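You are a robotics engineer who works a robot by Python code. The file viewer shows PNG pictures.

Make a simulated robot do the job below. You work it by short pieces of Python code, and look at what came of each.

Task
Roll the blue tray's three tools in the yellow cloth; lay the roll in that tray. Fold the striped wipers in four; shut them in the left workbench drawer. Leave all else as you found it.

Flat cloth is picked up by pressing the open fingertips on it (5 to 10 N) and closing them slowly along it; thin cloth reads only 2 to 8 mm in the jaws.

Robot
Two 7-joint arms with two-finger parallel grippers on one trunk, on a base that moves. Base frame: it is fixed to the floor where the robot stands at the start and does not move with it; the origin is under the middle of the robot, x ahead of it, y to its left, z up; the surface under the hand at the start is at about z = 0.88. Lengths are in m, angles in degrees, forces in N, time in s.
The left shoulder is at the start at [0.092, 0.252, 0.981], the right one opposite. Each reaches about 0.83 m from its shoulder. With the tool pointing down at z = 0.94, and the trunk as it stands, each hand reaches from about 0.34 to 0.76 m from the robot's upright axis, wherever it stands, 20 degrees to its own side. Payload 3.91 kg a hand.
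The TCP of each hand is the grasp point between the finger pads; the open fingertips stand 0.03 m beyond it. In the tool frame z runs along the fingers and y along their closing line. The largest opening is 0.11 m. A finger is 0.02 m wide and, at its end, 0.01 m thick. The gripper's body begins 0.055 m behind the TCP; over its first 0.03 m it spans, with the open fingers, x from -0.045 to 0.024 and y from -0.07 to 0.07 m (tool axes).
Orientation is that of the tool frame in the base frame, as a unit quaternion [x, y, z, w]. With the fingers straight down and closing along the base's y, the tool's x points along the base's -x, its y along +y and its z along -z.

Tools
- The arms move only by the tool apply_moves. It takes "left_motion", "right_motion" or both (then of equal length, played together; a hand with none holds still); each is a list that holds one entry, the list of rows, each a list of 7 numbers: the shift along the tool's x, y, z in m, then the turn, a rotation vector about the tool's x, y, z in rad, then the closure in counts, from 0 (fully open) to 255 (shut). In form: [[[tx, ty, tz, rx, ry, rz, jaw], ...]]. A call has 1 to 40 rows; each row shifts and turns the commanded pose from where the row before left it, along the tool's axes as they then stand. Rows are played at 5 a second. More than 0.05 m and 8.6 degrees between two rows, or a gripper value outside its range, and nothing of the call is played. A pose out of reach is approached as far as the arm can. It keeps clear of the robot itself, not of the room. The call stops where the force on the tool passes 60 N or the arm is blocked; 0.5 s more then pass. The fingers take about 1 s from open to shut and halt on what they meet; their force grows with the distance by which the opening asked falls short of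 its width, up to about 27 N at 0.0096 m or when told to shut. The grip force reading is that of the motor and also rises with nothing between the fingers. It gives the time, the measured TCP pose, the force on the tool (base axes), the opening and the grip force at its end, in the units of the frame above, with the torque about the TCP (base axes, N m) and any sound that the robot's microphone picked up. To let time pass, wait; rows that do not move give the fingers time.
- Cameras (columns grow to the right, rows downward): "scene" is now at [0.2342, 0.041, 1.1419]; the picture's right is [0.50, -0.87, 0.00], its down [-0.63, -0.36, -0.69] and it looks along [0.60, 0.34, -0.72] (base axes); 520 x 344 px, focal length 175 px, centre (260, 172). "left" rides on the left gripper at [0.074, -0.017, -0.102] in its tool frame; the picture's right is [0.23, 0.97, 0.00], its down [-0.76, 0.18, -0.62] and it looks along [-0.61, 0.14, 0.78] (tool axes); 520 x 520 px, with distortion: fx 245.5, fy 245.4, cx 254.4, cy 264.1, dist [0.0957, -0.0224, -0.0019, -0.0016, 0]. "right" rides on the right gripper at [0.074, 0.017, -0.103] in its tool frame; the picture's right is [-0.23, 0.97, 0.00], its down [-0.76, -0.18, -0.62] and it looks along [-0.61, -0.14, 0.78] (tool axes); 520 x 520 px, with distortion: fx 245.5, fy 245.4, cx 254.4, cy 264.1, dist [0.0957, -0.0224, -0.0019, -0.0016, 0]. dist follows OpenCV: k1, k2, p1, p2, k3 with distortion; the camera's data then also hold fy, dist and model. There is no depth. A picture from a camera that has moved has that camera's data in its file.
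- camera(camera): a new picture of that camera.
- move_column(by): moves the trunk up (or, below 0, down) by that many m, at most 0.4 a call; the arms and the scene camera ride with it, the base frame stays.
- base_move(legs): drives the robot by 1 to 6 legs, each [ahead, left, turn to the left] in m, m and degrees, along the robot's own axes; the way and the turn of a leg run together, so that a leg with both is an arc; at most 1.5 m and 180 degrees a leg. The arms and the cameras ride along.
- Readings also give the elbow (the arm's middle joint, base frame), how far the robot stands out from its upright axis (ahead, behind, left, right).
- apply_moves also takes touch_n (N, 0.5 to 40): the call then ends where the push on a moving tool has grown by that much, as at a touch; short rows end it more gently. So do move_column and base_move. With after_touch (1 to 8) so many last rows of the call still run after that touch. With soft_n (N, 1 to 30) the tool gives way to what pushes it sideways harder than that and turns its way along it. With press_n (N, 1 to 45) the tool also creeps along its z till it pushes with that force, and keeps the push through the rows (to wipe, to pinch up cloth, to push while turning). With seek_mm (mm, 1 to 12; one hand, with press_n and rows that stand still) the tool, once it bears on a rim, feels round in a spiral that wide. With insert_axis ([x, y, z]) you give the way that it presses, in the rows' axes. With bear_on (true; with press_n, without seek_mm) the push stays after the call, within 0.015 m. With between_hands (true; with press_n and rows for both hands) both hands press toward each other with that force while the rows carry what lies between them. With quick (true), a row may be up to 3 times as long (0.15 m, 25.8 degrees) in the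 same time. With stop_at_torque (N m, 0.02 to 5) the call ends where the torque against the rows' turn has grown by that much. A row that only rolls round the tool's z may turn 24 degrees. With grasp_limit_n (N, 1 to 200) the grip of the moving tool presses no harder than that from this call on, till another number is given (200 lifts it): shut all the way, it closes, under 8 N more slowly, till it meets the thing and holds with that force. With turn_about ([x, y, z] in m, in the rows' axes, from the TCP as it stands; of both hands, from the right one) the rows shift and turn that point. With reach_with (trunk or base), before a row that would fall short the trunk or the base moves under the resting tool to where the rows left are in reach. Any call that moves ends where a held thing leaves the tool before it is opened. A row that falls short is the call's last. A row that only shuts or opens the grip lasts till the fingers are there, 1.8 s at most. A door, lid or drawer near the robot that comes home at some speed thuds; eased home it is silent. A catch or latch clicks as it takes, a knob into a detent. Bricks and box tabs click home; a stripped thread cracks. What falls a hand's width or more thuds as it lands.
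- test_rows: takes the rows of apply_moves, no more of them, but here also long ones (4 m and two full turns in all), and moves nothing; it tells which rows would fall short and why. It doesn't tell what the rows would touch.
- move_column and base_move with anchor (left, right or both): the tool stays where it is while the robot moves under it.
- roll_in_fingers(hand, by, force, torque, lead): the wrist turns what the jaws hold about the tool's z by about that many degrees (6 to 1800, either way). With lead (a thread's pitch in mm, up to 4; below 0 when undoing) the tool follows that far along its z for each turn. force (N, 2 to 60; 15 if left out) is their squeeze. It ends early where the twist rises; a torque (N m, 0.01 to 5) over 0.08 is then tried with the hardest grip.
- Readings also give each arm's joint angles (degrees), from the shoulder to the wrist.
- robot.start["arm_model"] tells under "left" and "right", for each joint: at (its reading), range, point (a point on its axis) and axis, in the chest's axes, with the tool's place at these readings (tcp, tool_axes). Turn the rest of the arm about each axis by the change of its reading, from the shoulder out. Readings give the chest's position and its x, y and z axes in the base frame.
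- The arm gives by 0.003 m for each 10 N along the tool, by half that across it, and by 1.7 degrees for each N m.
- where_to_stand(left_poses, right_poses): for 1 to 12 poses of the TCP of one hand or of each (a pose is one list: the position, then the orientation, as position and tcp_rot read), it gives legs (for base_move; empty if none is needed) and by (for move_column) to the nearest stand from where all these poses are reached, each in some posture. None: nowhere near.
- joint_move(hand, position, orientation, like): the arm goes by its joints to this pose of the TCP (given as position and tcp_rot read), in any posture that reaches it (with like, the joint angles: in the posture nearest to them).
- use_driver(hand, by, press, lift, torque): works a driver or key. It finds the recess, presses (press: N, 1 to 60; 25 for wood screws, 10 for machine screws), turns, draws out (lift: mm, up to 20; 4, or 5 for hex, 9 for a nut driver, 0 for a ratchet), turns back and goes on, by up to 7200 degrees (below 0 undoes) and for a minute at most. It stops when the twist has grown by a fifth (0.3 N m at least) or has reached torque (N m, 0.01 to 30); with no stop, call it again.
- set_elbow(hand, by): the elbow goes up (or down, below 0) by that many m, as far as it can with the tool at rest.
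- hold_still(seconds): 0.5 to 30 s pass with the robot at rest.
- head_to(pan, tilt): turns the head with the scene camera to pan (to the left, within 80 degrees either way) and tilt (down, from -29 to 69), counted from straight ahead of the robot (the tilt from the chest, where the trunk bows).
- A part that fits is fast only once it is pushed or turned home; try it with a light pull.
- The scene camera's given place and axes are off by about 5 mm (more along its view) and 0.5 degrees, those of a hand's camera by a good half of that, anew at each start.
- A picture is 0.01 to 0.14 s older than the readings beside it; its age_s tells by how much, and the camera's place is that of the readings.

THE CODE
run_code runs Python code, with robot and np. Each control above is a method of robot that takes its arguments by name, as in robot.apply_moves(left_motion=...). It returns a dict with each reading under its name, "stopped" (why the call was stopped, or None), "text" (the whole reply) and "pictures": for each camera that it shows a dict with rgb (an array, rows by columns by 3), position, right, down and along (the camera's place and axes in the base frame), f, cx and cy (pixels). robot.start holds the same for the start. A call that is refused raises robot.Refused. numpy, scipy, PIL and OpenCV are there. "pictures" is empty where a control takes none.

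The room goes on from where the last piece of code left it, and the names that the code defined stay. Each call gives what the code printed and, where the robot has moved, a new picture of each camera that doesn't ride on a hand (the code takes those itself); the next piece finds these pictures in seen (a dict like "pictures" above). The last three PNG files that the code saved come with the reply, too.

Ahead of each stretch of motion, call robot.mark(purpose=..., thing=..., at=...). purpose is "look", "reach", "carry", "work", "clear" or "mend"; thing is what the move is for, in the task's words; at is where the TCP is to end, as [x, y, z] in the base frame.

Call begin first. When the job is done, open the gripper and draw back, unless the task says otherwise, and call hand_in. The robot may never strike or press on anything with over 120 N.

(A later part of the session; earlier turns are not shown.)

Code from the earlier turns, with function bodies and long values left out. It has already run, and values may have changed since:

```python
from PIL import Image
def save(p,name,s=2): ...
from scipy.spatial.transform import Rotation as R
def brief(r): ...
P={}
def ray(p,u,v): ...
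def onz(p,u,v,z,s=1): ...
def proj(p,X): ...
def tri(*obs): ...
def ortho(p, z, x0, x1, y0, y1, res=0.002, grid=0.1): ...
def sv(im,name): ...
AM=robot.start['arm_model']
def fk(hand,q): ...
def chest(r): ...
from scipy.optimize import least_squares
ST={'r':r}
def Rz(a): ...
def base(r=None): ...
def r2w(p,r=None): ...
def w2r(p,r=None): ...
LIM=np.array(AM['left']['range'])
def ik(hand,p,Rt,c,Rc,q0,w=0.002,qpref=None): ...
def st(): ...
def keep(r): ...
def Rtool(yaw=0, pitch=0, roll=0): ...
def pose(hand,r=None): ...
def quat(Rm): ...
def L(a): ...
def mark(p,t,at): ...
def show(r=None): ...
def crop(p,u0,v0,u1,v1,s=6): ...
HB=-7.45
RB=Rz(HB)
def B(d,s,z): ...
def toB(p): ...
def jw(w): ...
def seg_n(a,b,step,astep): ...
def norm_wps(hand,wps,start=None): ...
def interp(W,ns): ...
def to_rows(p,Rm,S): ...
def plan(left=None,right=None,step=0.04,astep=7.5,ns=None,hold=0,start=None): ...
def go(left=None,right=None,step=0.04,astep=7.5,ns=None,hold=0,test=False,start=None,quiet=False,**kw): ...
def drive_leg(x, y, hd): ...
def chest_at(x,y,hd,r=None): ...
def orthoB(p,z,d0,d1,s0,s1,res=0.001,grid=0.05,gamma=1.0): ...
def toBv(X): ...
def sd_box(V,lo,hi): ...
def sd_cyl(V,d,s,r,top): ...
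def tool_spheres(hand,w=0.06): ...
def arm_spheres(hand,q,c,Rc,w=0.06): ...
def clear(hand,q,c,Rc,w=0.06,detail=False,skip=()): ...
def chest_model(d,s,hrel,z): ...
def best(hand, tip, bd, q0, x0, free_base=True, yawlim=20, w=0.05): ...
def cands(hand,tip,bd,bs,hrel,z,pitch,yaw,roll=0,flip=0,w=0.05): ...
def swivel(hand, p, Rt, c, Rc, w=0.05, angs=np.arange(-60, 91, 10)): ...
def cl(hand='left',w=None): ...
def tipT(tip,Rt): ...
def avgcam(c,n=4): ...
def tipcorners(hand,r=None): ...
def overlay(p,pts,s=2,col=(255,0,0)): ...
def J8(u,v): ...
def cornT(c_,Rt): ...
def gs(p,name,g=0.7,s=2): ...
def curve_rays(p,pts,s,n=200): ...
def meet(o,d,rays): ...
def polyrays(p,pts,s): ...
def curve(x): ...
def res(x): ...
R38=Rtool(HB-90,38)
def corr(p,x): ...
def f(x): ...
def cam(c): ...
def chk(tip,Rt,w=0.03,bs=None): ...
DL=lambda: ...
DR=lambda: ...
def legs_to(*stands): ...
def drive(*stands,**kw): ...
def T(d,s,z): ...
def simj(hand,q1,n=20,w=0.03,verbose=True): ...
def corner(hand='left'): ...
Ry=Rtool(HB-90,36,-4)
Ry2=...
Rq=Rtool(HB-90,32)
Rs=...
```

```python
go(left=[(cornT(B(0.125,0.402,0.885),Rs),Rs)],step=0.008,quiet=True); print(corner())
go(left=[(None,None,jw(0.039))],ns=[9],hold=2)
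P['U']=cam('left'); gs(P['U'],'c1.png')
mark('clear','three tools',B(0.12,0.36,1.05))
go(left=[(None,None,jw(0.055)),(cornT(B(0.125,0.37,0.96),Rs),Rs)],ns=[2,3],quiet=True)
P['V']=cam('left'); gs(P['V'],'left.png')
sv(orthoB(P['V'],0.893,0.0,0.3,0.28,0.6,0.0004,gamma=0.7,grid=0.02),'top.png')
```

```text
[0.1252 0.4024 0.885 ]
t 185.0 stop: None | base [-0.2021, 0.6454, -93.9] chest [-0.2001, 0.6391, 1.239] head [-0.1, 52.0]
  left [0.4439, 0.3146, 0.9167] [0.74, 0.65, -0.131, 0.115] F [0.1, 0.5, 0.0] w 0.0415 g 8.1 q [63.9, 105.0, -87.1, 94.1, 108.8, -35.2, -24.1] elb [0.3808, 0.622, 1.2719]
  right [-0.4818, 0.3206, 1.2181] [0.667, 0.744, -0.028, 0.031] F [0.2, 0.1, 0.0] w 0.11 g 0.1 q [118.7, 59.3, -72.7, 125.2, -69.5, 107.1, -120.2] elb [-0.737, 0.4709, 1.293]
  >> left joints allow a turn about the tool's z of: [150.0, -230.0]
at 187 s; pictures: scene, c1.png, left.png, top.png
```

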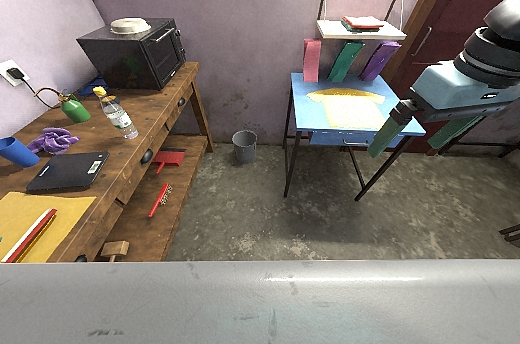

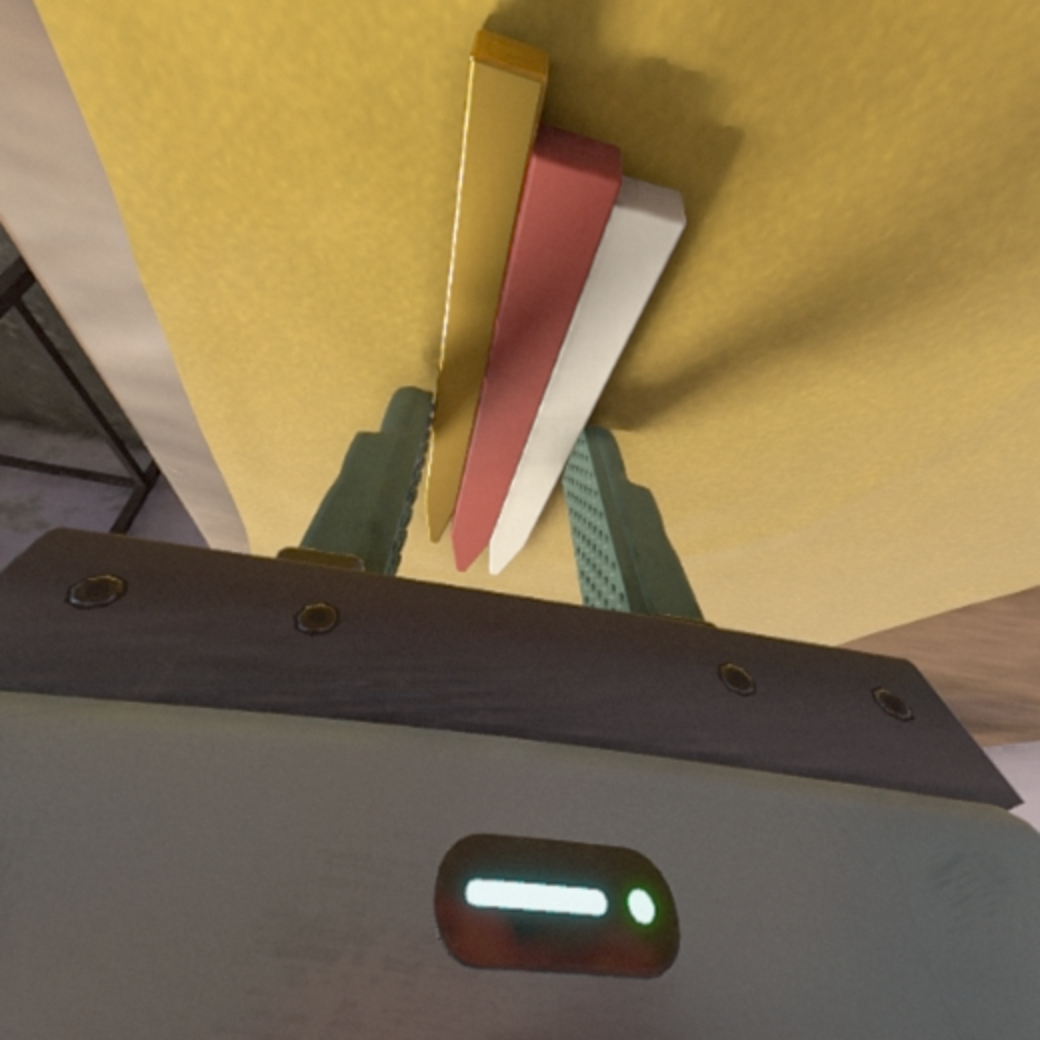

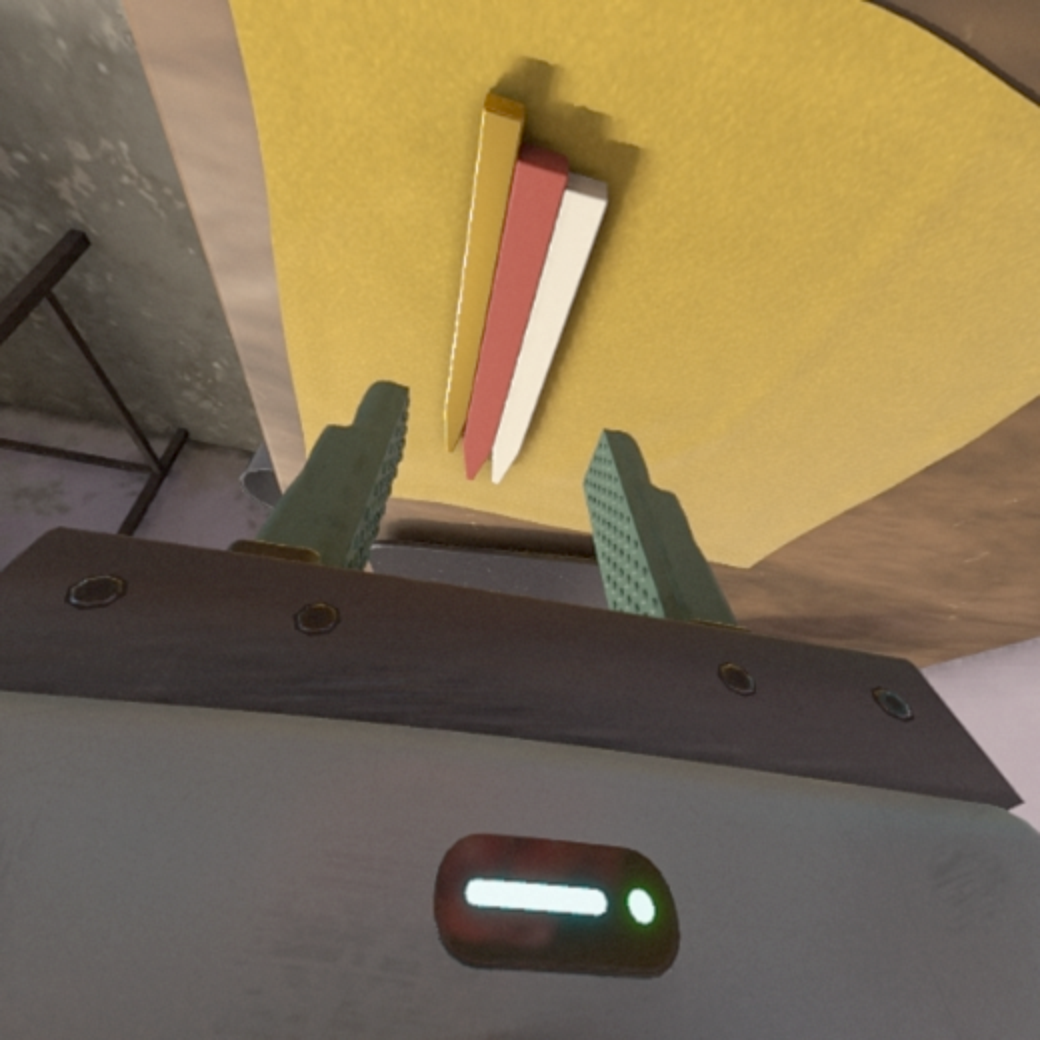

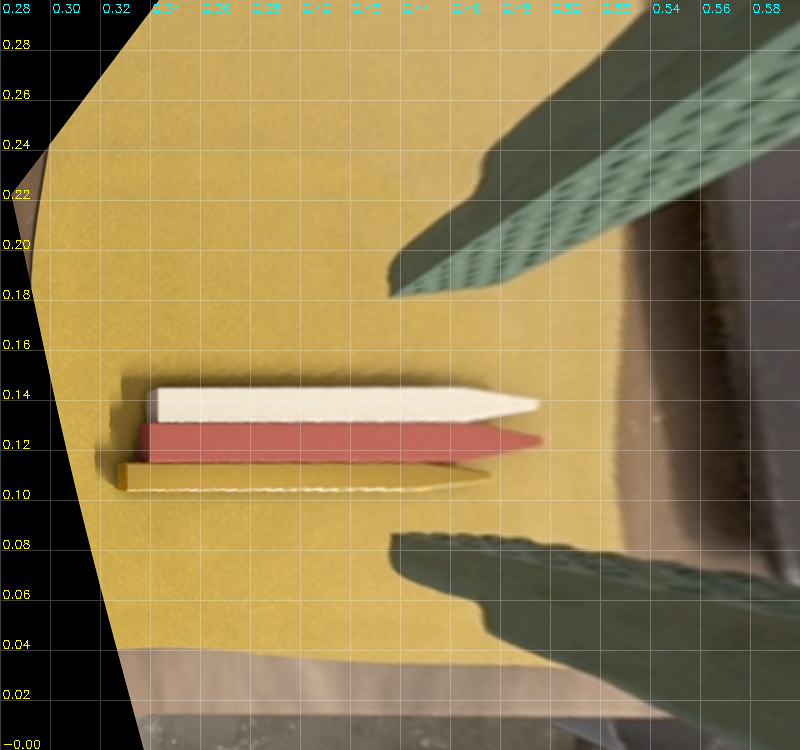

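```python
mark('carry','three tools',cornT(B(0.151,0.408,0.885),Rs))
go(left=[(cornT(B(0.125,0.402,0.91),Rs),Rs),(cornT(B(0.125,0.402,0.885),Rs),Rs),(None,None,jw(0.036))],ns=[2,2,3],hold=1,quiet=True); print(ST['r']['left_gripper_width'],ST['r']['left_grasp_force'])
go(left=[(cornT(B(0.127,0.403,0.891),Rs),Rs),(cornT(B(0.149,0.408,0.891),Rs),Rs),(cornT(B(0.151,0.408,0.8845),Rs),Rs),(None,None,jw(0.055))],ns=[1,2,2,2],hold=1,quiet=True)
mark('clear','three tools',B(0.05,0.3,1.1))
go(left=[(cornT(B(0.14,0.37,0.97),Rs),Rs)],quiet=True)
P['V']=cam('left'); gs(P['V'],'left.png')
sv(orthoB(P['V'],0.893,0.0,0.3,0.28,0.6,0.0004,gamma=0.7,grid=0.02),'top.png')
# postures for the two-handed work
c2,Rc2=chest_model(-0.24,0.40,0,1.24)
for hand,s_,yaw in (('left',0.345,-90),('right',0.50,90)):
    for d_ in (0.05,0.33):
        Rt=Rtool(HB+yaw,0); o_=swivel(hand,T(d_,s_,0.881),Rt,c2,Rc2,0.04,angs=[-30,-15,0,15,30])
        print(hand,d_,[(int(a),round(float(m),3),who[0],int(j),e.round(2)) for a,m,who,j,e,D in o_])
        q,e,a=ik(hand,T(d_,s_,0.881),Rt,c2,Rc2,[70,55,-70,115,85,-90,0]); print('   ',q.round(0),round(e,4),toB(c2+Rc2@fk(hand,q)[2][3]))
```

```text
0.041 13.5
left 0.05 [(-30, 0.084, 'bench', 102, array([0.03, 0.04, 1.04])), (-15, 0.084, 'bench', 90, array([0.07, 0.04, 1.1 ])), (0, 0.084, 'bench', 79, array([0.09, 0.04, 1.16])), (15, 0.084, 'bench', 66, array([0.11, 0.07, 1.22])), (30, 0.084, 'bench', 53, array([0.11, 0.1 , 1.28]))]
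    [ 72.  24. -86. 123.  61. -98.   6.] 0.0 [0.0559 0.0376 1.0744]
left 0.33 [(-30, 0.084, 'bench', 89, array([0.09, 0.15, 1.11])), (-15, 0.084, 'bench', 83, array([0.1 , 0.14, 1.13])), (0, 0.084, 'bench', 78, array([0.11, 0.14, 1.17])), (15, 0.084, 'bench', 72, array([0.12, 0.14, 1.2 ])), (30, 0.084, 'bench', 66, array([0.12, 0.16, 1.22]))]
    [ 86.   7. -82.  55.  72. -85. -42.] 0.0 [0.1041 0.1379 1.1378]
right 0.05 [(-30, -0.009, 'bottle', 102, array([0.01, 0.8 , 1.03])), (-15, -0.036, 'bottle', 91, array([0.04, 0.81, 1.09])), (0, -0.006, 'bottle', 79, array([0.07, 0.8 , 1.16])), (15, 0.063, 'bottle', 66, array([0.09, 0.78, 1.22])), (30, 0.084, 'bench', 53, array([0.1 , 0.74, 1.28]))]
    [ 71.  33. -84. 128.  61. -97.   2.] 0.0 [0.0364 0.8075 1.08  ]
right 0.33 [(-30, 0.06, 'cup', 90, array([0.09, 0.69, 1.1 ])), (-15, 0.06, 'cup', 84, array([0.1 , 0.7 , 1.13])), (0, 0.06, 'cup', 78, array([0.11, 0.7 , 1.17])), (15, 0.06, 'cup', 71, array([0.11, 0.7 , 1.2 ])), (30, 0.06, 'cup', 65, array([0.12, 0.68, 1.23]))]
    [ 85.  14. -81.  61.  72. -85. -43.] 0.0 [0.0997 0.7024 1.1358]
at 197 s; pictures: scene, left.png, top.png
```

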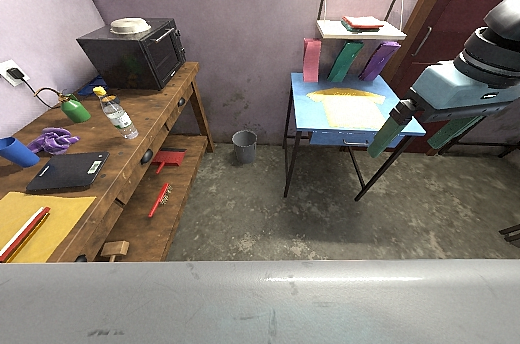

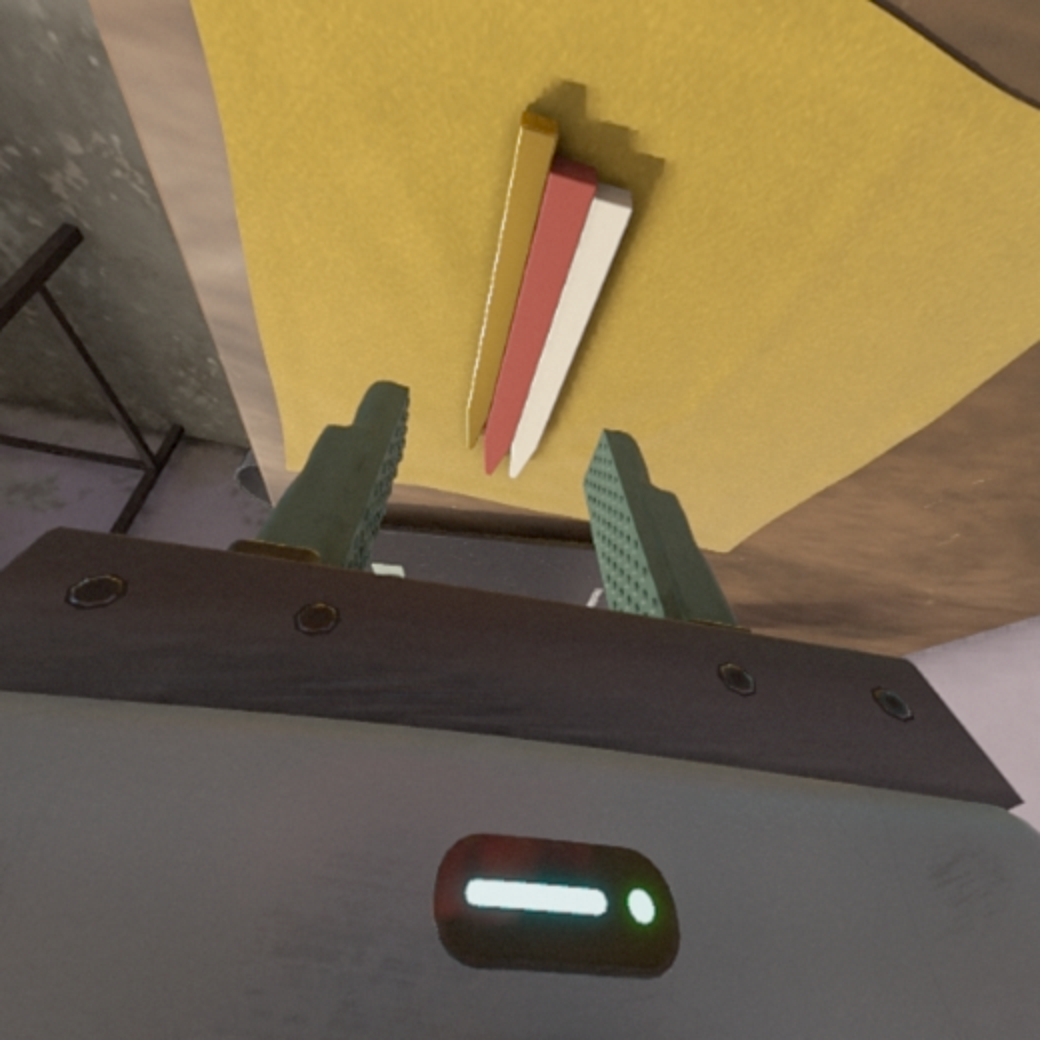

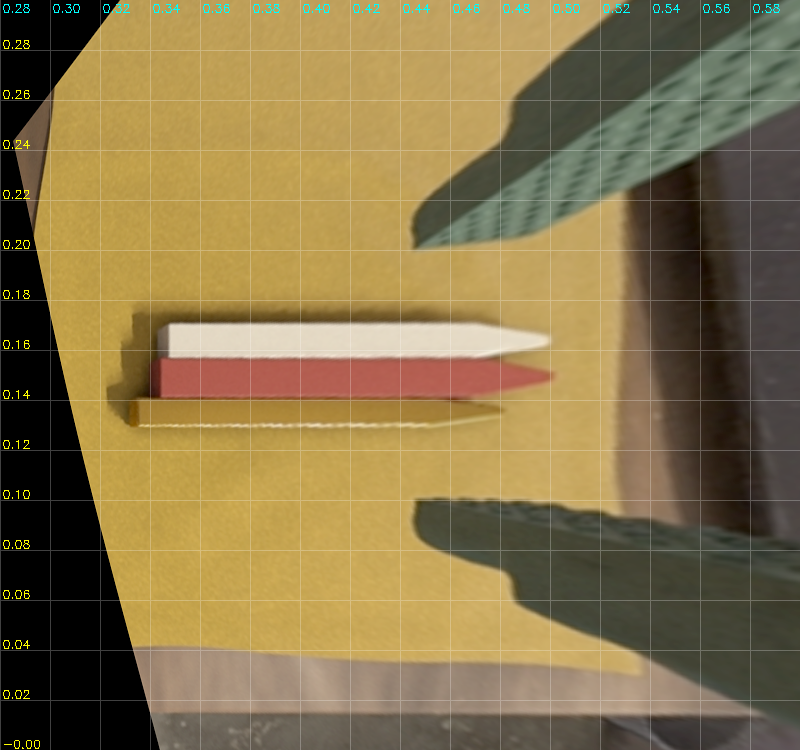

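```python
def jac(hand,q):
    m=AM[hand]; Rm=np.eye(3); t=np.zeros(3); ps=[];ax=[]
    for i in range(7):
        p=np.array(m['point'][i]); a=np.array(m['axis'][i]); a=a/np.linalg.norm(a); ps.append(Rm@p+t); ax.append(Rm@a)
        Ri=R.from_rotvec(a*np.radians(q[i]-m['at'][i])).as_matrix(); t=Rm@(p-Ri@p)+t; Rm=Rm@Ri
    P_=Rm@np.array(m['tcp'])+t; Rt=Rm@np.array(m['tool_axes']).T
    return P_,Rt,np.array([np.r_[np.cross(a,P_-p),a] for p,a in zip(ps,ax)]).T
def track(hand,q,p,Rt,c,Rc):
    q=np.array(q,float); pc=Rc.T@(p-c); Rr=Rc.T@Rt
    for it in range(12):
        P_,R_,J=jac(hand,q); e=np.r_[pc-P_,R.from_matrix(Rr@R_.T).as_rotvec()]
        if np.linalg.norm(e)<3e-4: break
        free=np.ones(7)
        for k in range(3):
            Jf=J*free; dq=Jf.T@np.linalg.solve(Jf@Jf.T+1e-4*np.eye(6),e); qn=q+np.degrees(dq)
            bad=((qn<LIM[:,0])|(qn>LIM[:,1]))&(free>0)
            if not bad.any(): break
            free[bad]=0
        mx=np.abs(dq).max(); q=np.clip(q+np.degrees(dq)*min(1,0.2/max(mx,1e-9)),LIM[:,0],LIM[:,1])
    return q,np.linalg.norm(e[:3])
def predict(left=None,right=None,q0=None,ch=None,start=None,skip=('bench','tray'),**kw):
    rows,S=plan(left,right,start=start,**kw); c,Rc=ch or chest(ST['r']); out={}
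    for h in S:
        q=np.array((q0 or {}).get(h,ST['r'][h+'_joint angles']),float); m=(9,None); em=0; lm=(999,0); j6=999
        for p,Rt,j in S[h]:
            q,e=track(h,q,p,Rt,c,Rc); em=max(em,e); d=clear(h,q,c,Rc,0.11*(1-j/255),skip=skip).min()
            if d<m[0]: m=(round(float(d),3),clear(h,q,c,Rc,0.11*(1-j/255),True,skip=skip))
            mar=np.minimum(q-LIM[:,0],LIM[:,1]-q); 
            if mar.min()<lm[0]: lm=(round(float(mar.min())),int(mar.argmin())+1)
            j6=min(j6,abs(q[5]))
        print('  pred',h,'q',q.round(0),'elb',toB(c+Rc@fk(h,q)[2][3]).round(3),'clear',m,'err',round(em,4),'limit',lm,'minj6',round(j6)); out[h]=q
    return out
def ik_swivel(hand,p,Rt,c,Rc,an,q0=(80,50,-80,110,85,-80,0)):
    el=swivel(hand,p,Rt,c,Rc,0.04,angs=[an])[0][4]; el=B(*el); pc=Rc.T@(p-c); Rr=Rc.T@Rt; ec=Rc.T@(el-c)
    def f(q):
        pp,RR,pts=fk(hand,q); return np.r_[(pp-pc)*10,R.from_matrix(RR@Rr.T).as_rotvec()*2,(pts[3]-ec)*0.5]
    s=least_squares(f,np.array(q0,float),bounds=(LIM[:,0],LIM[:,1]),x_scale=50); return s.x
RL=Rtool(HB-90,0); RR_=Rtool(HB+90,0)
c2,Rc2=chest_model(-0.25,0.40,0,1.239)
for an in (10,20,30):
    pr=T(0.07,0.56,1.10); qr=ik_swivel('right',pr,RR_,c2,Rc2,an); print(an,qr.round(0),toB(c2+Rc2@fk('right',qr)[2][3]))
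    o_=predict(right=[(T(0.05,0.5,0.881),RR_)],q0={'right':qr},ch=(c2,Rc2),start={'right':(pr,RR_)})
    o_=predict(right=[(T(0.05,0.5,0.881),RR_),(T(0.2,0.5,0.95),RR_),(T(0.33,0.5,0.881),RR_),(T(0.2,0.5,1.0),RR_),(T(0.07,0.5,0.89),RR_)],q0={'right':qr},ch=(c2,Rc2),start={'right':(pr,RR_)})
```

```text
10 [126.  44. -97. 131. 108. -86.  -5.] [0.0152 0.8635 1.3305]
  pred right q [ 102.   28. -115.  127.   73.  -70.   12.] elb [0.08  0.786 1.213] clear (0.049, {'bottle': (0.049, 28)}) err 0.0 limit (11, 4) minj6 70
  pred right q [ 104.   28. -115.  124.   76.  -69.    8.] elb [0.081 0.786 1.226] clear (0.049, {'bottle': (0.049, 28)}) err 0.0002 limit (11, 4) minj6 69
20 [ 138.   42. -110.  131.  112.  -78.   -8.] [-0.0004  0.8553  1.3755]
  pred right q [ 112.   23. -126.  127.   76.  -59.   15.] elb [0.09  0.759 1.263] clear (0.107, {}) err 0.0 limit (11, 4) minj6 59
  pred right q [ 115.   23. -127.  124.   80.  -58.   11.] elb [0.089 0.757 1.279] clear (0.06, {}) err 0.0002 limit (11, 4) minj6 58
30 [ 148.   39. -121.  131.  117.  -69.  -12.] [-0.0177  0.8392  1.4178]
  pred right q [ 121.   16. -135.  127.   79.  -48.   18.] elb [0.093 0.721 1.312] clear (0.168, {}) err 0.0 limit (11, 4) minj6 48
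  pred right q [ 124.   14. -137.  124.   85.  -45.   13.] elb [0.089 0.715 1.33 ] clear (0.06, {}) err 0.0002 limit (10, 3) minj6 45
at 197 s; pictures: none, as the robot has not moved
```

```python
pl=T(0.07,0.32,1.02)
o_=predict(left=[(pl,RL)]); q=o_['left']
b0=toB(base()[0]); h0=base()[2]-HB
for t in np.linspace(0,1,21):
    cc,Rcc=chest_model(b0[0]+(-0.25-b0[0])*t,b0[1]+(0.40-b0[1])*t,h0*(1-t),1.239); q,e=track('left',q,pl,RL,cc,Rcc)
    if int(round(t*20))%4==0: print(q.round(0),round(e,4),toB(cc+Rcc@fk('left',q)[2][3]))
predict(left=[(T(0.05,0.345,0.881),RL),(T(0.2,0.345,0.95),RL),(T(0.33,0.345,0.881),RL),(T(0.2,0.345,1.0),RL),(T(0.07,0.345,0.89),RL)],q0={'left':q},ch=(c2,Rc2),start={'left':(pl,RL)})
pr=T(0.07,0.60,1.10); qr=ik_swivel('right',pr,RR_,c2,Rc2,15); print(qr.round(0))
c,Rc=chest(ST['r']); pp,RRr,_=fk('right',qr); prn,Rrn=c+Rc@pp,Rc@RRr; print(w2r(prn)); simj('right',qr)
```

```text
pred left q [ 57. 124. -66. 113. 107. -65. -12.] elb [-0.017  0.049  1.36 ] clear (0.29, {}) err 0.0001 limit (23, 2) minj6 52
[ 57. 123. -66. 113. 107. -66. -12.] 0.0 [-0.0187  0.0494  1.3592]
[ 49. 101. -41. 121.  95. -81.   3.] 0.0 [0.0536 0.015  1.2842]
[  57.   67.  -35.  124.   83. -108.    9.] 0.0 [0.0879 0.0259 1.1482]
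[  71.   49.  -49.  125.   80. -114.   11.] 0.0 [0.0963 0.036  1.122 ]
[  77.   35.  -59.  125.   80. -114.   10.] 0.0 [0.0897 0.0372 1.1179]
[  79.   24.  -64.  127.   80. -115.    5.] 0.0 [0.0671 0.0377 1.1153]
  pred left q [  68.   23.  -77.  119.   60. -103.   -1.] elb [0.038 0.043 1.057] clear (0.135, {}) err 0.0001 limit (3, 6) minj6 88
[ 137.   51. -109.  133.  110.  -82.  -13.]
[ 0.3196 -0.1979  1.1287]
    0.0 [-0.7941  0.5151  1.2181] [-1.0663  0.3986  1.2933]
    0.2 [-0.658   0.4307  1.2612] [-1.0595  0.4037  1.3042]
    0.4 [-0.582   0.442   1.3622] [-1.0528  0.4076  1.3157]
    0.6 [-0.5691  0.5511  1.3589] [-1.0462  0.4102  1.3278]
    0.8 [-0.626   0.5935  1.2248] [-1.0397  0.4115  1.3403]
    1.0 [-0.7368  0.4883  1.1287] [-1.0334  0.4115  1.3532]
  min clearance (np.float64(0.7017067741491878), np.float64(0.75), {})
at 197 s; pictures: none, as the robot has not moved
```

```python
mark('reach','yellow cloth, near edge',T(0.05,0.345,0.881))
go(left=[(pl,RL,jw(0.036))],quiet=True)
keep(robot.joint_move(hand='right',position=L(prn),orientation=quat(Rrn),like=L(qr))); show()
b0=toB(base()[0]); h0=base()[2]-HB
drive(*[(b0[0]+(-0.25-b0[0])*t,b0[1]+(0.40-b0[1])*t,h0*(1-t)) for t in (0.5,1)],anchor='left'); cl(); cl('right')
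P['W']=avgcam('scene'); save(P['W'],'a.png',3)
P['Wl']=cam('left'); P['Wr']=cam('right')
sv(np.hstack([orthoB(P['Wl'],0.881,-0.02,0.38,0.26,0.6,0.0005,grid=0.02),orthoB(P['Wr'],0.881,-0.02,0.38,0.26,0.6,0.0005,grid=0.02)]),'top.png')
```

```text
t 203.7 stop: None | base [-0.2021, 0.6454, -93.9] chest [-0.1998, 0.6389, 1.2387] head [-0.1, 52.0]
  left [0.401, 0.4025, 1.0501] [0.753, 0.659, -0.001, 0.0] F [0.7, 0.0, -0.1] w 0.0354 g 0.0 q [58.7, 123.1, -66.9, 113.0, 106.0, -66.5, -12.1] elb [0.3501, 0.6851, 1.3549]
  right [-0.4214, 0.3404, 1.1284] [0.035, 0.999, 0.002, -0.001] F [0.0, 0.1, 0.1] w 0.11 g 0.1 q [133.5, 51.4, -105.4, 133.0, 109.2, -84.0, -12.0] elb [-0.7079, 0.4509, 1.3409]
t 216.3 stop: None | base [0.0739, 0.3606, -8.2] chest [0.0789, 0.3625, 1.2394] head [-0.1, 52.0]
  left [0.401, 0.4055, 1.0493] [0.75, 0.661, -0.001, 0.0] F [0.0, 0.4, 0.1] w 0.0354 g 0.1 q [77.8, 24.9, -62.9, 127.7, 79.7, -115.7, 5.5] elb [0.4341, 0.6841, 1.1101]
  right [0.3624, 0.1205, 1.1284] [-0.657, 0.754, 0.001, -0.002] F [-0.4, -0.1, -0.1] w 0.11 g 0.2 q [133.3, 51.4, -105.5, 133.0, 109.1, -83.9, -12.0] elb [0.232, -0.158, 1.3418]
  base [-0.2478  0.4039  0.    ] -0.7
  TCP [0.0707 0.317  1.0493] elb [0.0674 0.0365 1.1101] base [-0.2478  0.4039  0.    ] -0.7 {}
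  TCP [0.0694 0.6046 1.1284] elb [-0.0238  0.8977  1.3418] base [-0.2478  0.4039  0.    ] -0.7 {}
at 216 s; pictures: scene, a.png, top.png
```

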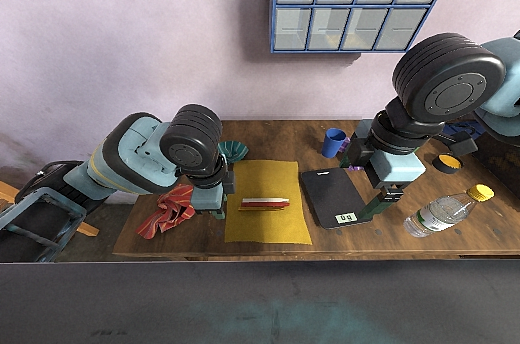

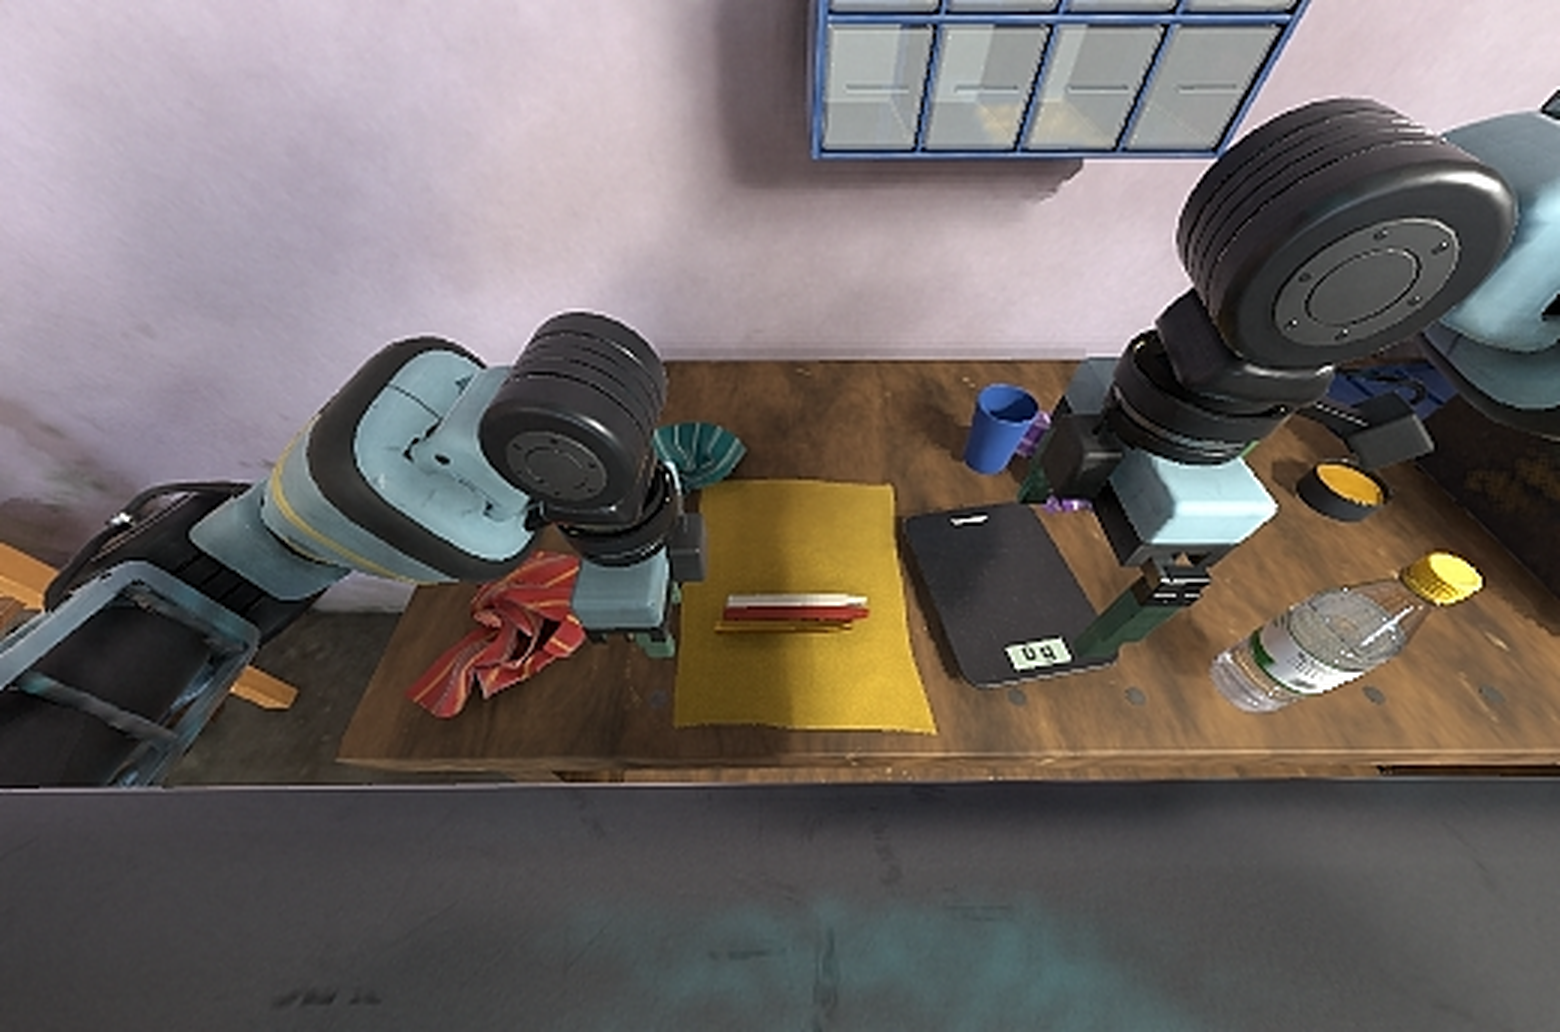

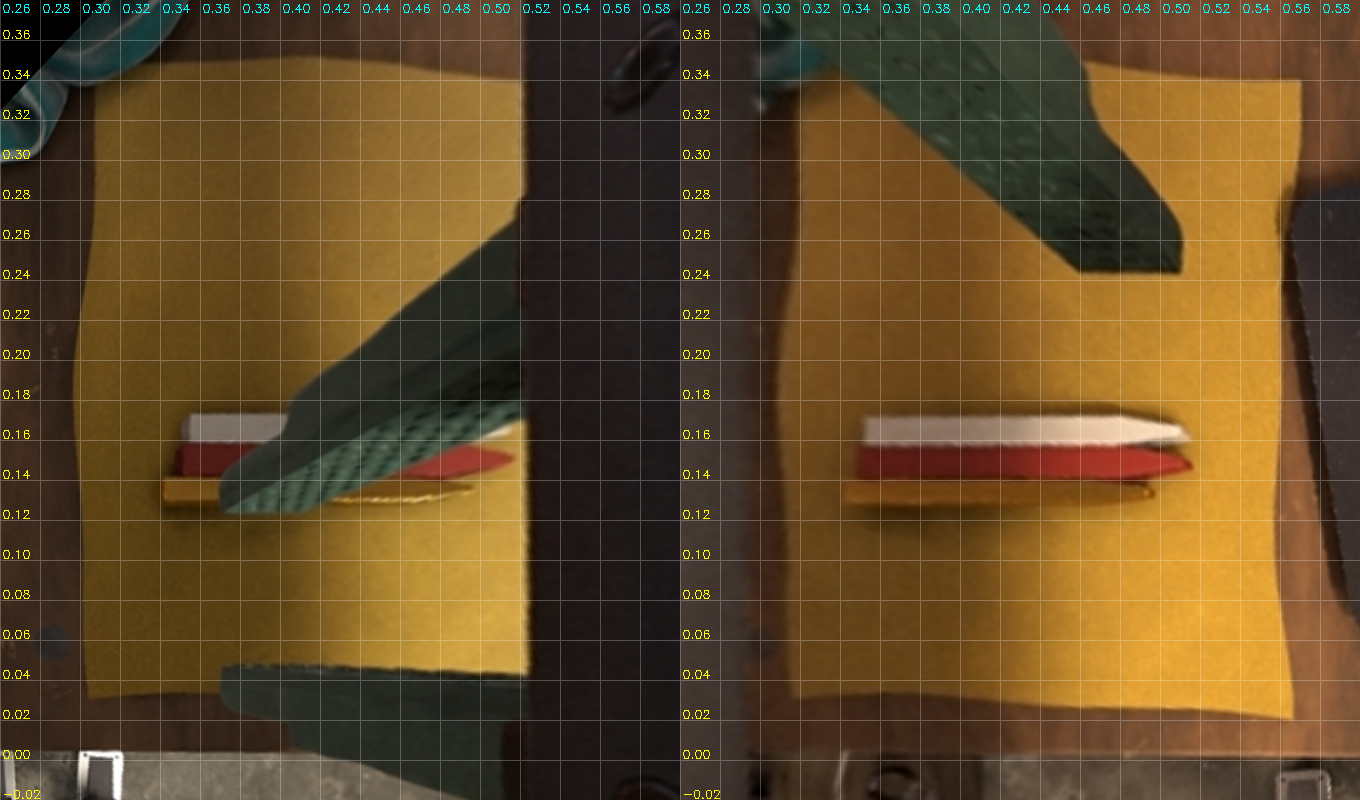

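```python
wl=[(T(0.0595,0.352,0.90),RL,jw(0.035)),(T(0.0595,0.352,0.888),RL)]
wr=[(T(0.0515,0.514,0.90),RR_,jw(0.035)),(T(0.0515,0.514,0.888),RR_)]
o_=predict(left=wl,right=wr)
go(left=wl,right=wr,step=0.035); cl(); cl('right')
def both(name='lr.png',g=0.75,keyl='l',keyr='r'):
    P[keyl]=cam('left'); P[keyr]=cam('right')
    a=np.hstack([P[keyl]['rgb'][:340],P[keyr]['rgb'][:340]]); a=(255*(a/255.)**g).astype(np.uint8)
    sv(np.array(Image.fromarray(a).resize((1560,510),Image.BICUBIC)),name)
both(keyl='l1',keyr='r1')
```

```text
pred left q [  67.   23.  -77.  121.   59. -104.    1.] elb [0.038 0.05  1.049] clear (0.334, {}) err 0.0 limit (1, 6) minj6 104
  pred right q [ 108.   28. -120.  128.   75.  -66.   11.] elb [0.079 0.791 1.241] clear (0.074, {}) err 0.0 limit (9, 4) minj6 66
t 218.4 stop: None | base [0.0738, 0.3605, -8.2] chest [0.0787, 0.3619, 1.239] head [-0.1, 52.0]
  left [0.3851, 0.3717, 0.9186] [0.75, 0.661, -0.001, 0.0] F [-0.1, 0.2, 0.1] w 0.0354 g 0.1 q [78.3, 24.2, -88.7, 120.9, 65.6, -93.8, 6.4] elb [0.4311, 0.6769, 1.1002]
  right [0.3565, 0.2127, 0.9183] [-0.661, 0.751, 0.001, 0.001] F [-0.1, -0.1, 0.1] w 0.0347 g 0.0 q [106.8, 28.7, -119.1, 127.9, 74.5, -66.6, 11.0] elb [0.346, -0.0678, 1.2371]
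  >> left joints allow a turn about the tool's z of: [190.0, -180.0]
  >> right joints allow a turn about the tool's z of: [170.0, -190.0]
  TCP [0.0593 0.3526 0.9186] elb [0.0654 0.044  1.1002] base [-0.2479  0.4041  0.    ] -0.7 {'bench': (0.041, 18)}
  TCP [0.0516 0.514  0.9183] elb [0.0775 0.7934 1.2371] base [-0.2479  0.4041  0.    ] -0.7 {'bench': (0.041, 16)}
at 218 s; pictures: scene, lr.png
```

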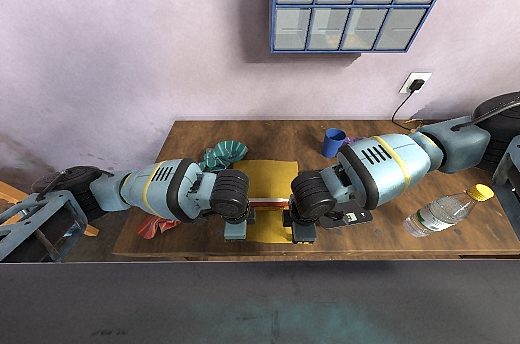

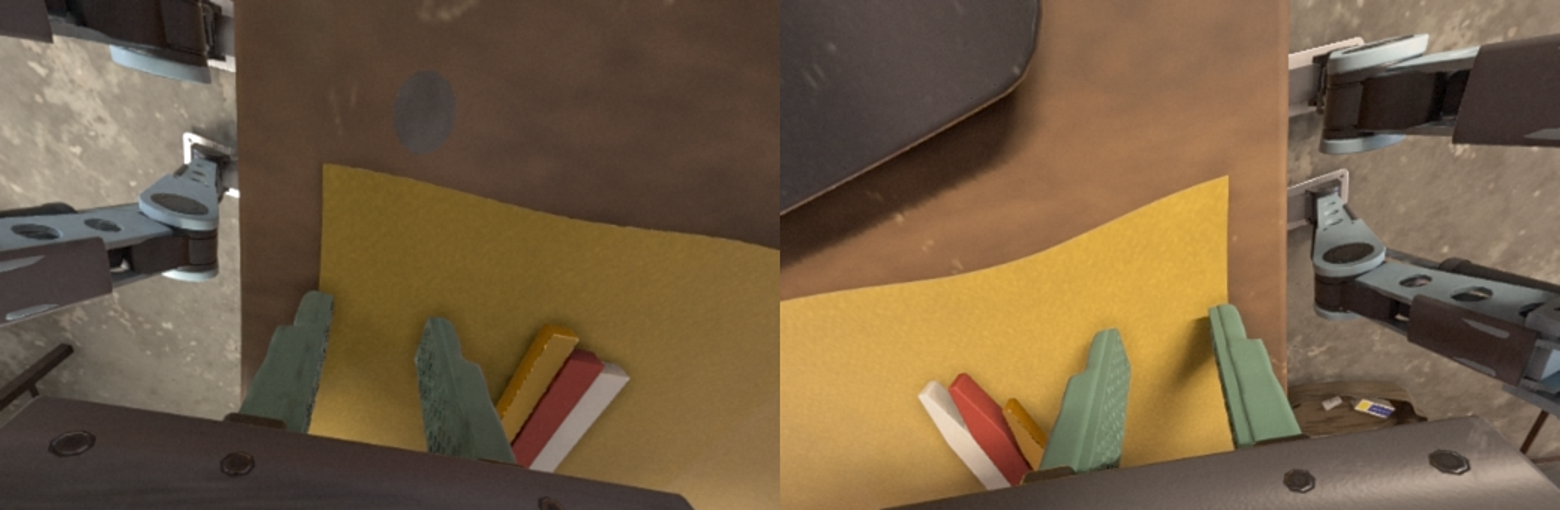

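```python
def Dv(dd,ds=0,dz=0): return RB@np.array([dd,-ds,dz])
mark('work','yellow cloth, near edge',T(0.078,0.352,0.881))
pl_,_=pose('left'); pr_,_=pose('right')
go(left=[(pl_+Dv(0.002),None),(None,None)],right=[(pr_,None),(None,None)],ns=[1,5],press_n=7); cl(); cl('right')
pl_,_=pose('left'); pr_,_=pose('right')
go(left=[(pl_+Dv(0.016),None,255)],right=[(pr_+Dv(0.016),None,255)],ns=[9],hold=3,press_n=7); cl(); cl('right')
both()
```

```text
t 219.7 stop: None | base [0.0738, 0.3605, -8.2] chest [0.0779, 0.362, 1.2396] head [-0.1, 52.0]
  left [0.3866, 0.3715, 0.9088] [0.751, 0.661, -0.002, -0.001] F [0.4, 1.3, 8.9] w 0.0354 g 0.1 q [77.5, 24.2, -89.4, 119.7, 64.5, -92.7, 5.4] elb [0.4289, 0.6781, 1.0959]
  right [0.3561, 0.2132, 0.9099] [-0.661, 0.75, 0.001, 0.001] F [0.7, -1.7, 10.0] w 0.0345 g 0.0 q [105.7, 28.4, -119.6, 127.1, 73.4, -66.2, 11.0] elb [0.3468, -0.066, 1.2311]
  >> left joints allow a turn about the tool's z of: [190.0, -180.0]
  >> right joints allow a turn about the tool's z of: [170.0, -190.0]
  !! left off by [-0.0005  0.0001 -0.0098]
  !! right off by [-0.0004  0.0005 -0.0084]
  TCP [0.0608 0.3526 0.9088] elb [0.063  0.0431 1.0959] base [-0.2479  0.4041  0.    ] -0.7 {'bench': (0.032, 18)}
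  TCP [0.0511 0.5135 0.9099] elb [0.0781 0.7916 1.2311] base [-0.2479  0.4041  0.    ] -0.7 {'bench': (0.033, 16)}
t 222.3 stop: None | base [0.0738, 0.3605, -8.2] chest [0.0778, 0.362, 1.2393] head [-0.1, 52.0]
  left [0.4018, 0.3693, 0.9089] [0.752, 0.659, -0.002, 0.0] F [-1.5, -0.6, 6.0] w 0.0027 g 4.5 q [78.1, 24.2, -88.7, 117.2, 65.3, -92.1, 2.6] elb [0.431, 0.677, 1.0991]
  right [0.371, 0.2114, 0.91] [-0.661, 0.75, 0.001, 0.0] F [-2.0, 0.9, 8.7] w 0.0032 g 6.5 q [105.8, 28.5, -119.0, 124.5, 75.1, -65.9, 7.9] elb [0.3468, -0.0671, 1.2318]
  >> left joints allow a turn about the tool's z of: [180.0, -180.0]
  >> right joints allow a turn about the tool's z of: [170.0, -180.0]
  TCP [0.0762 0.3528 0.9089] elb [0.0652 0.0439 1.0991] base [-0.2479  0.4041  0.    ] -0.7 {'bench': (0.032, 18)}
  TCP [0.0661 0.5134 0.91  ] elb [0.0782 0.7926 1.2318] base [-0.2479  0.4041  0.    ] -0.7 {'bench': (0.033, 16)}
at 222 s; pictures: scene, lr.png
```

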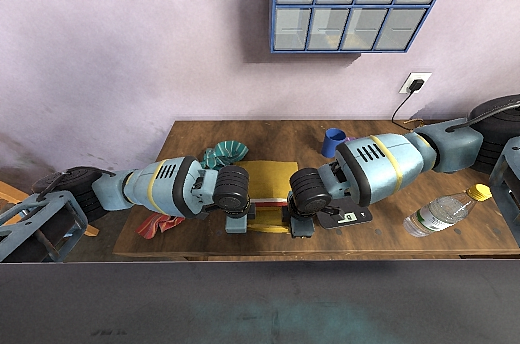

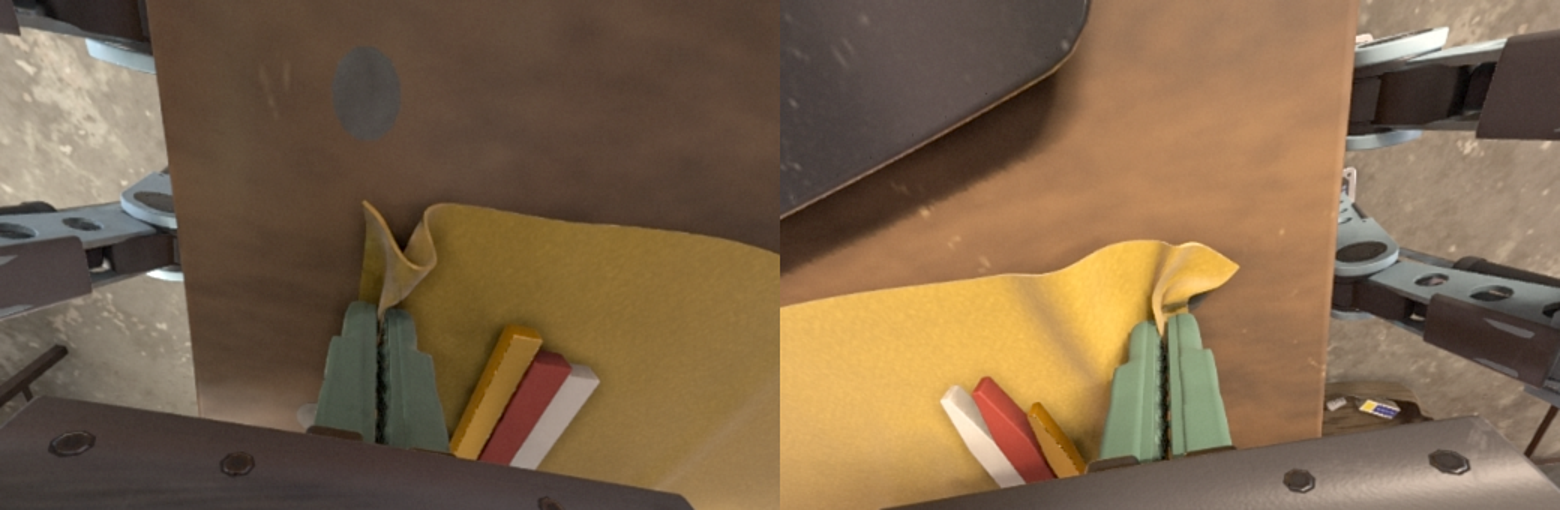

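```python
def tilt(Rt,a): # turn about the bench's long axis; a>0: the tips point toward the robot
    return R.from_rotvec(RB@np.array([0,1.,0])*np.radians(a)).as_matrix()@Rt
print(RB.T@tilt(RL,30)[:,2])
def flap(d0,s_,Rt,hinge=0.130,h=0.013):
    Lf=hinge-d0-0.002; W=[]
    for a in (15,35,55,75,90): W.append((hinge-Lf*np.cos(np.radians(a)),0.881+Lf*np.sin(np.radians(a)),a/180*30))
    L2=Lf-h
    for a in (110,130,150,168): W.append((hinge-L2*np.cos(np.radians(a)),0.881+h+L2*np.sin(np.radians(a))+0.001,a/168*30))
    return [(tipT(B(d_,s_,z),tilt(Rt,t)),tilt(Rt,t)) for d_,z,t in W]
wl=flap(0.076,0.353,RL); wr=flap(0.067,0.513,RR_)
o_=predict(left=wl,right=wr)
mark('work','yellow cloth, first turn over the tools',wl[-1][0])
go(left=wl[:5],right=wr[:5],step=0.012); both('c1.png')
```

```text
[-0.5   -0.    -0.866]
  pred left q [  82.   12.  -81.   70.   95. -103.  -30.] elb [0.089 0.111 1.119] clear (0.174, {}) err 0.0 limit (12, 6) minj6 93
  pred right q [ 100.   17. -110.   73.  117.  -87.  -40.] elb [0.097 0.73  1.205] clear (0.074, {}) err 0.0 limit (21, 4) minj6 67
t 224.7 stop: None | base [0.0738, 0.3605, -8.2] chest [0.0792, 0.3619, 1.2388] head [-0.1, 52.0]
  left [0.4637, 0.3611, 0.9601] [0.746, 0.654, -0.085, -0.097] F [-0.2, -0.2, -0.6] w 0.0026 g 4.3 q [83.2, 20.7, -80.0, 98.2, 85.9, -98.5, -12.8] elb [0.4461, 0.6559, 1.1271]
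  right [0.4431, 0.2019, 0.9692] [-0.652, 0.747, 0.098, -0.086] F [-0.6, 0.4, 0.1] w 0.0029 g 5.0 q [108.7, 27.6, -110.4, 103.4, 105.1, -76.0, -19.5] elb [0.3498, -0.061, 1.2511]
  >> left joints allow a turn about the tool's z of: [160.0, -180.0]
  >> right joints allow a turn about the tool's z of: [210.0, -150.0]
at 225 s; pictures: scene, c1.png
```

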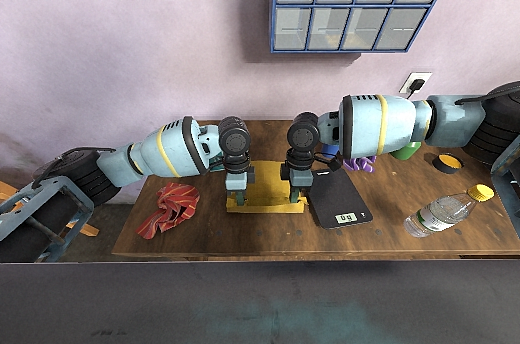

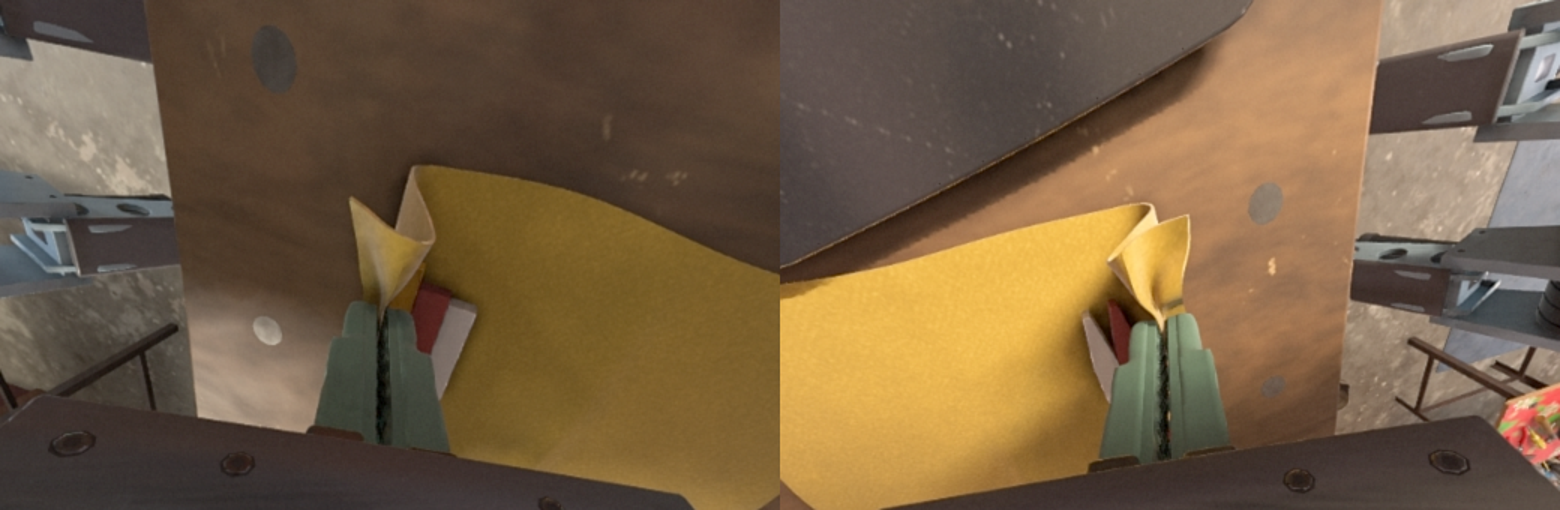

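```python
go(left=wl[5:],right=wr[5:],step=0.012); both('c1.png')
```

```text
t 226.7 stop: None | base [0.0739, 0.3605, -8.2] chest [0.0788, 0.3621, 1.2393] head [-0.1, 52.0]
  left [0.5082, 0.3553, 0.9288] [0.726, 0.637, -0.173, -0.195] F [0.1, -0.4, -0.5] w 0.0026 g 4.4 q [81.6, 12.3, -79.4, 70.3, 93.7, -103.9, -30.3] elb [0.4449, 0.6081, 1.116]
  right [0.496, 0.1957, 0.9304] [-0.639, 0.725, 0.195, -0.169] F [-1.0, 0.5, 0.5] w 0.0029 g 4.5 q [99.5, 17.9, -109.1, 73.2, 116.5, -87.7, -40.1] elb [0.3729, -0.0099, 1.202]
  >> left joints allow a turn about the tool's z of: [140.0, -200.0]
  >> right joints allow a turn about the tool's z of: [230.0, -130.0]
at 227 s; pictures: scene, c1.png
```

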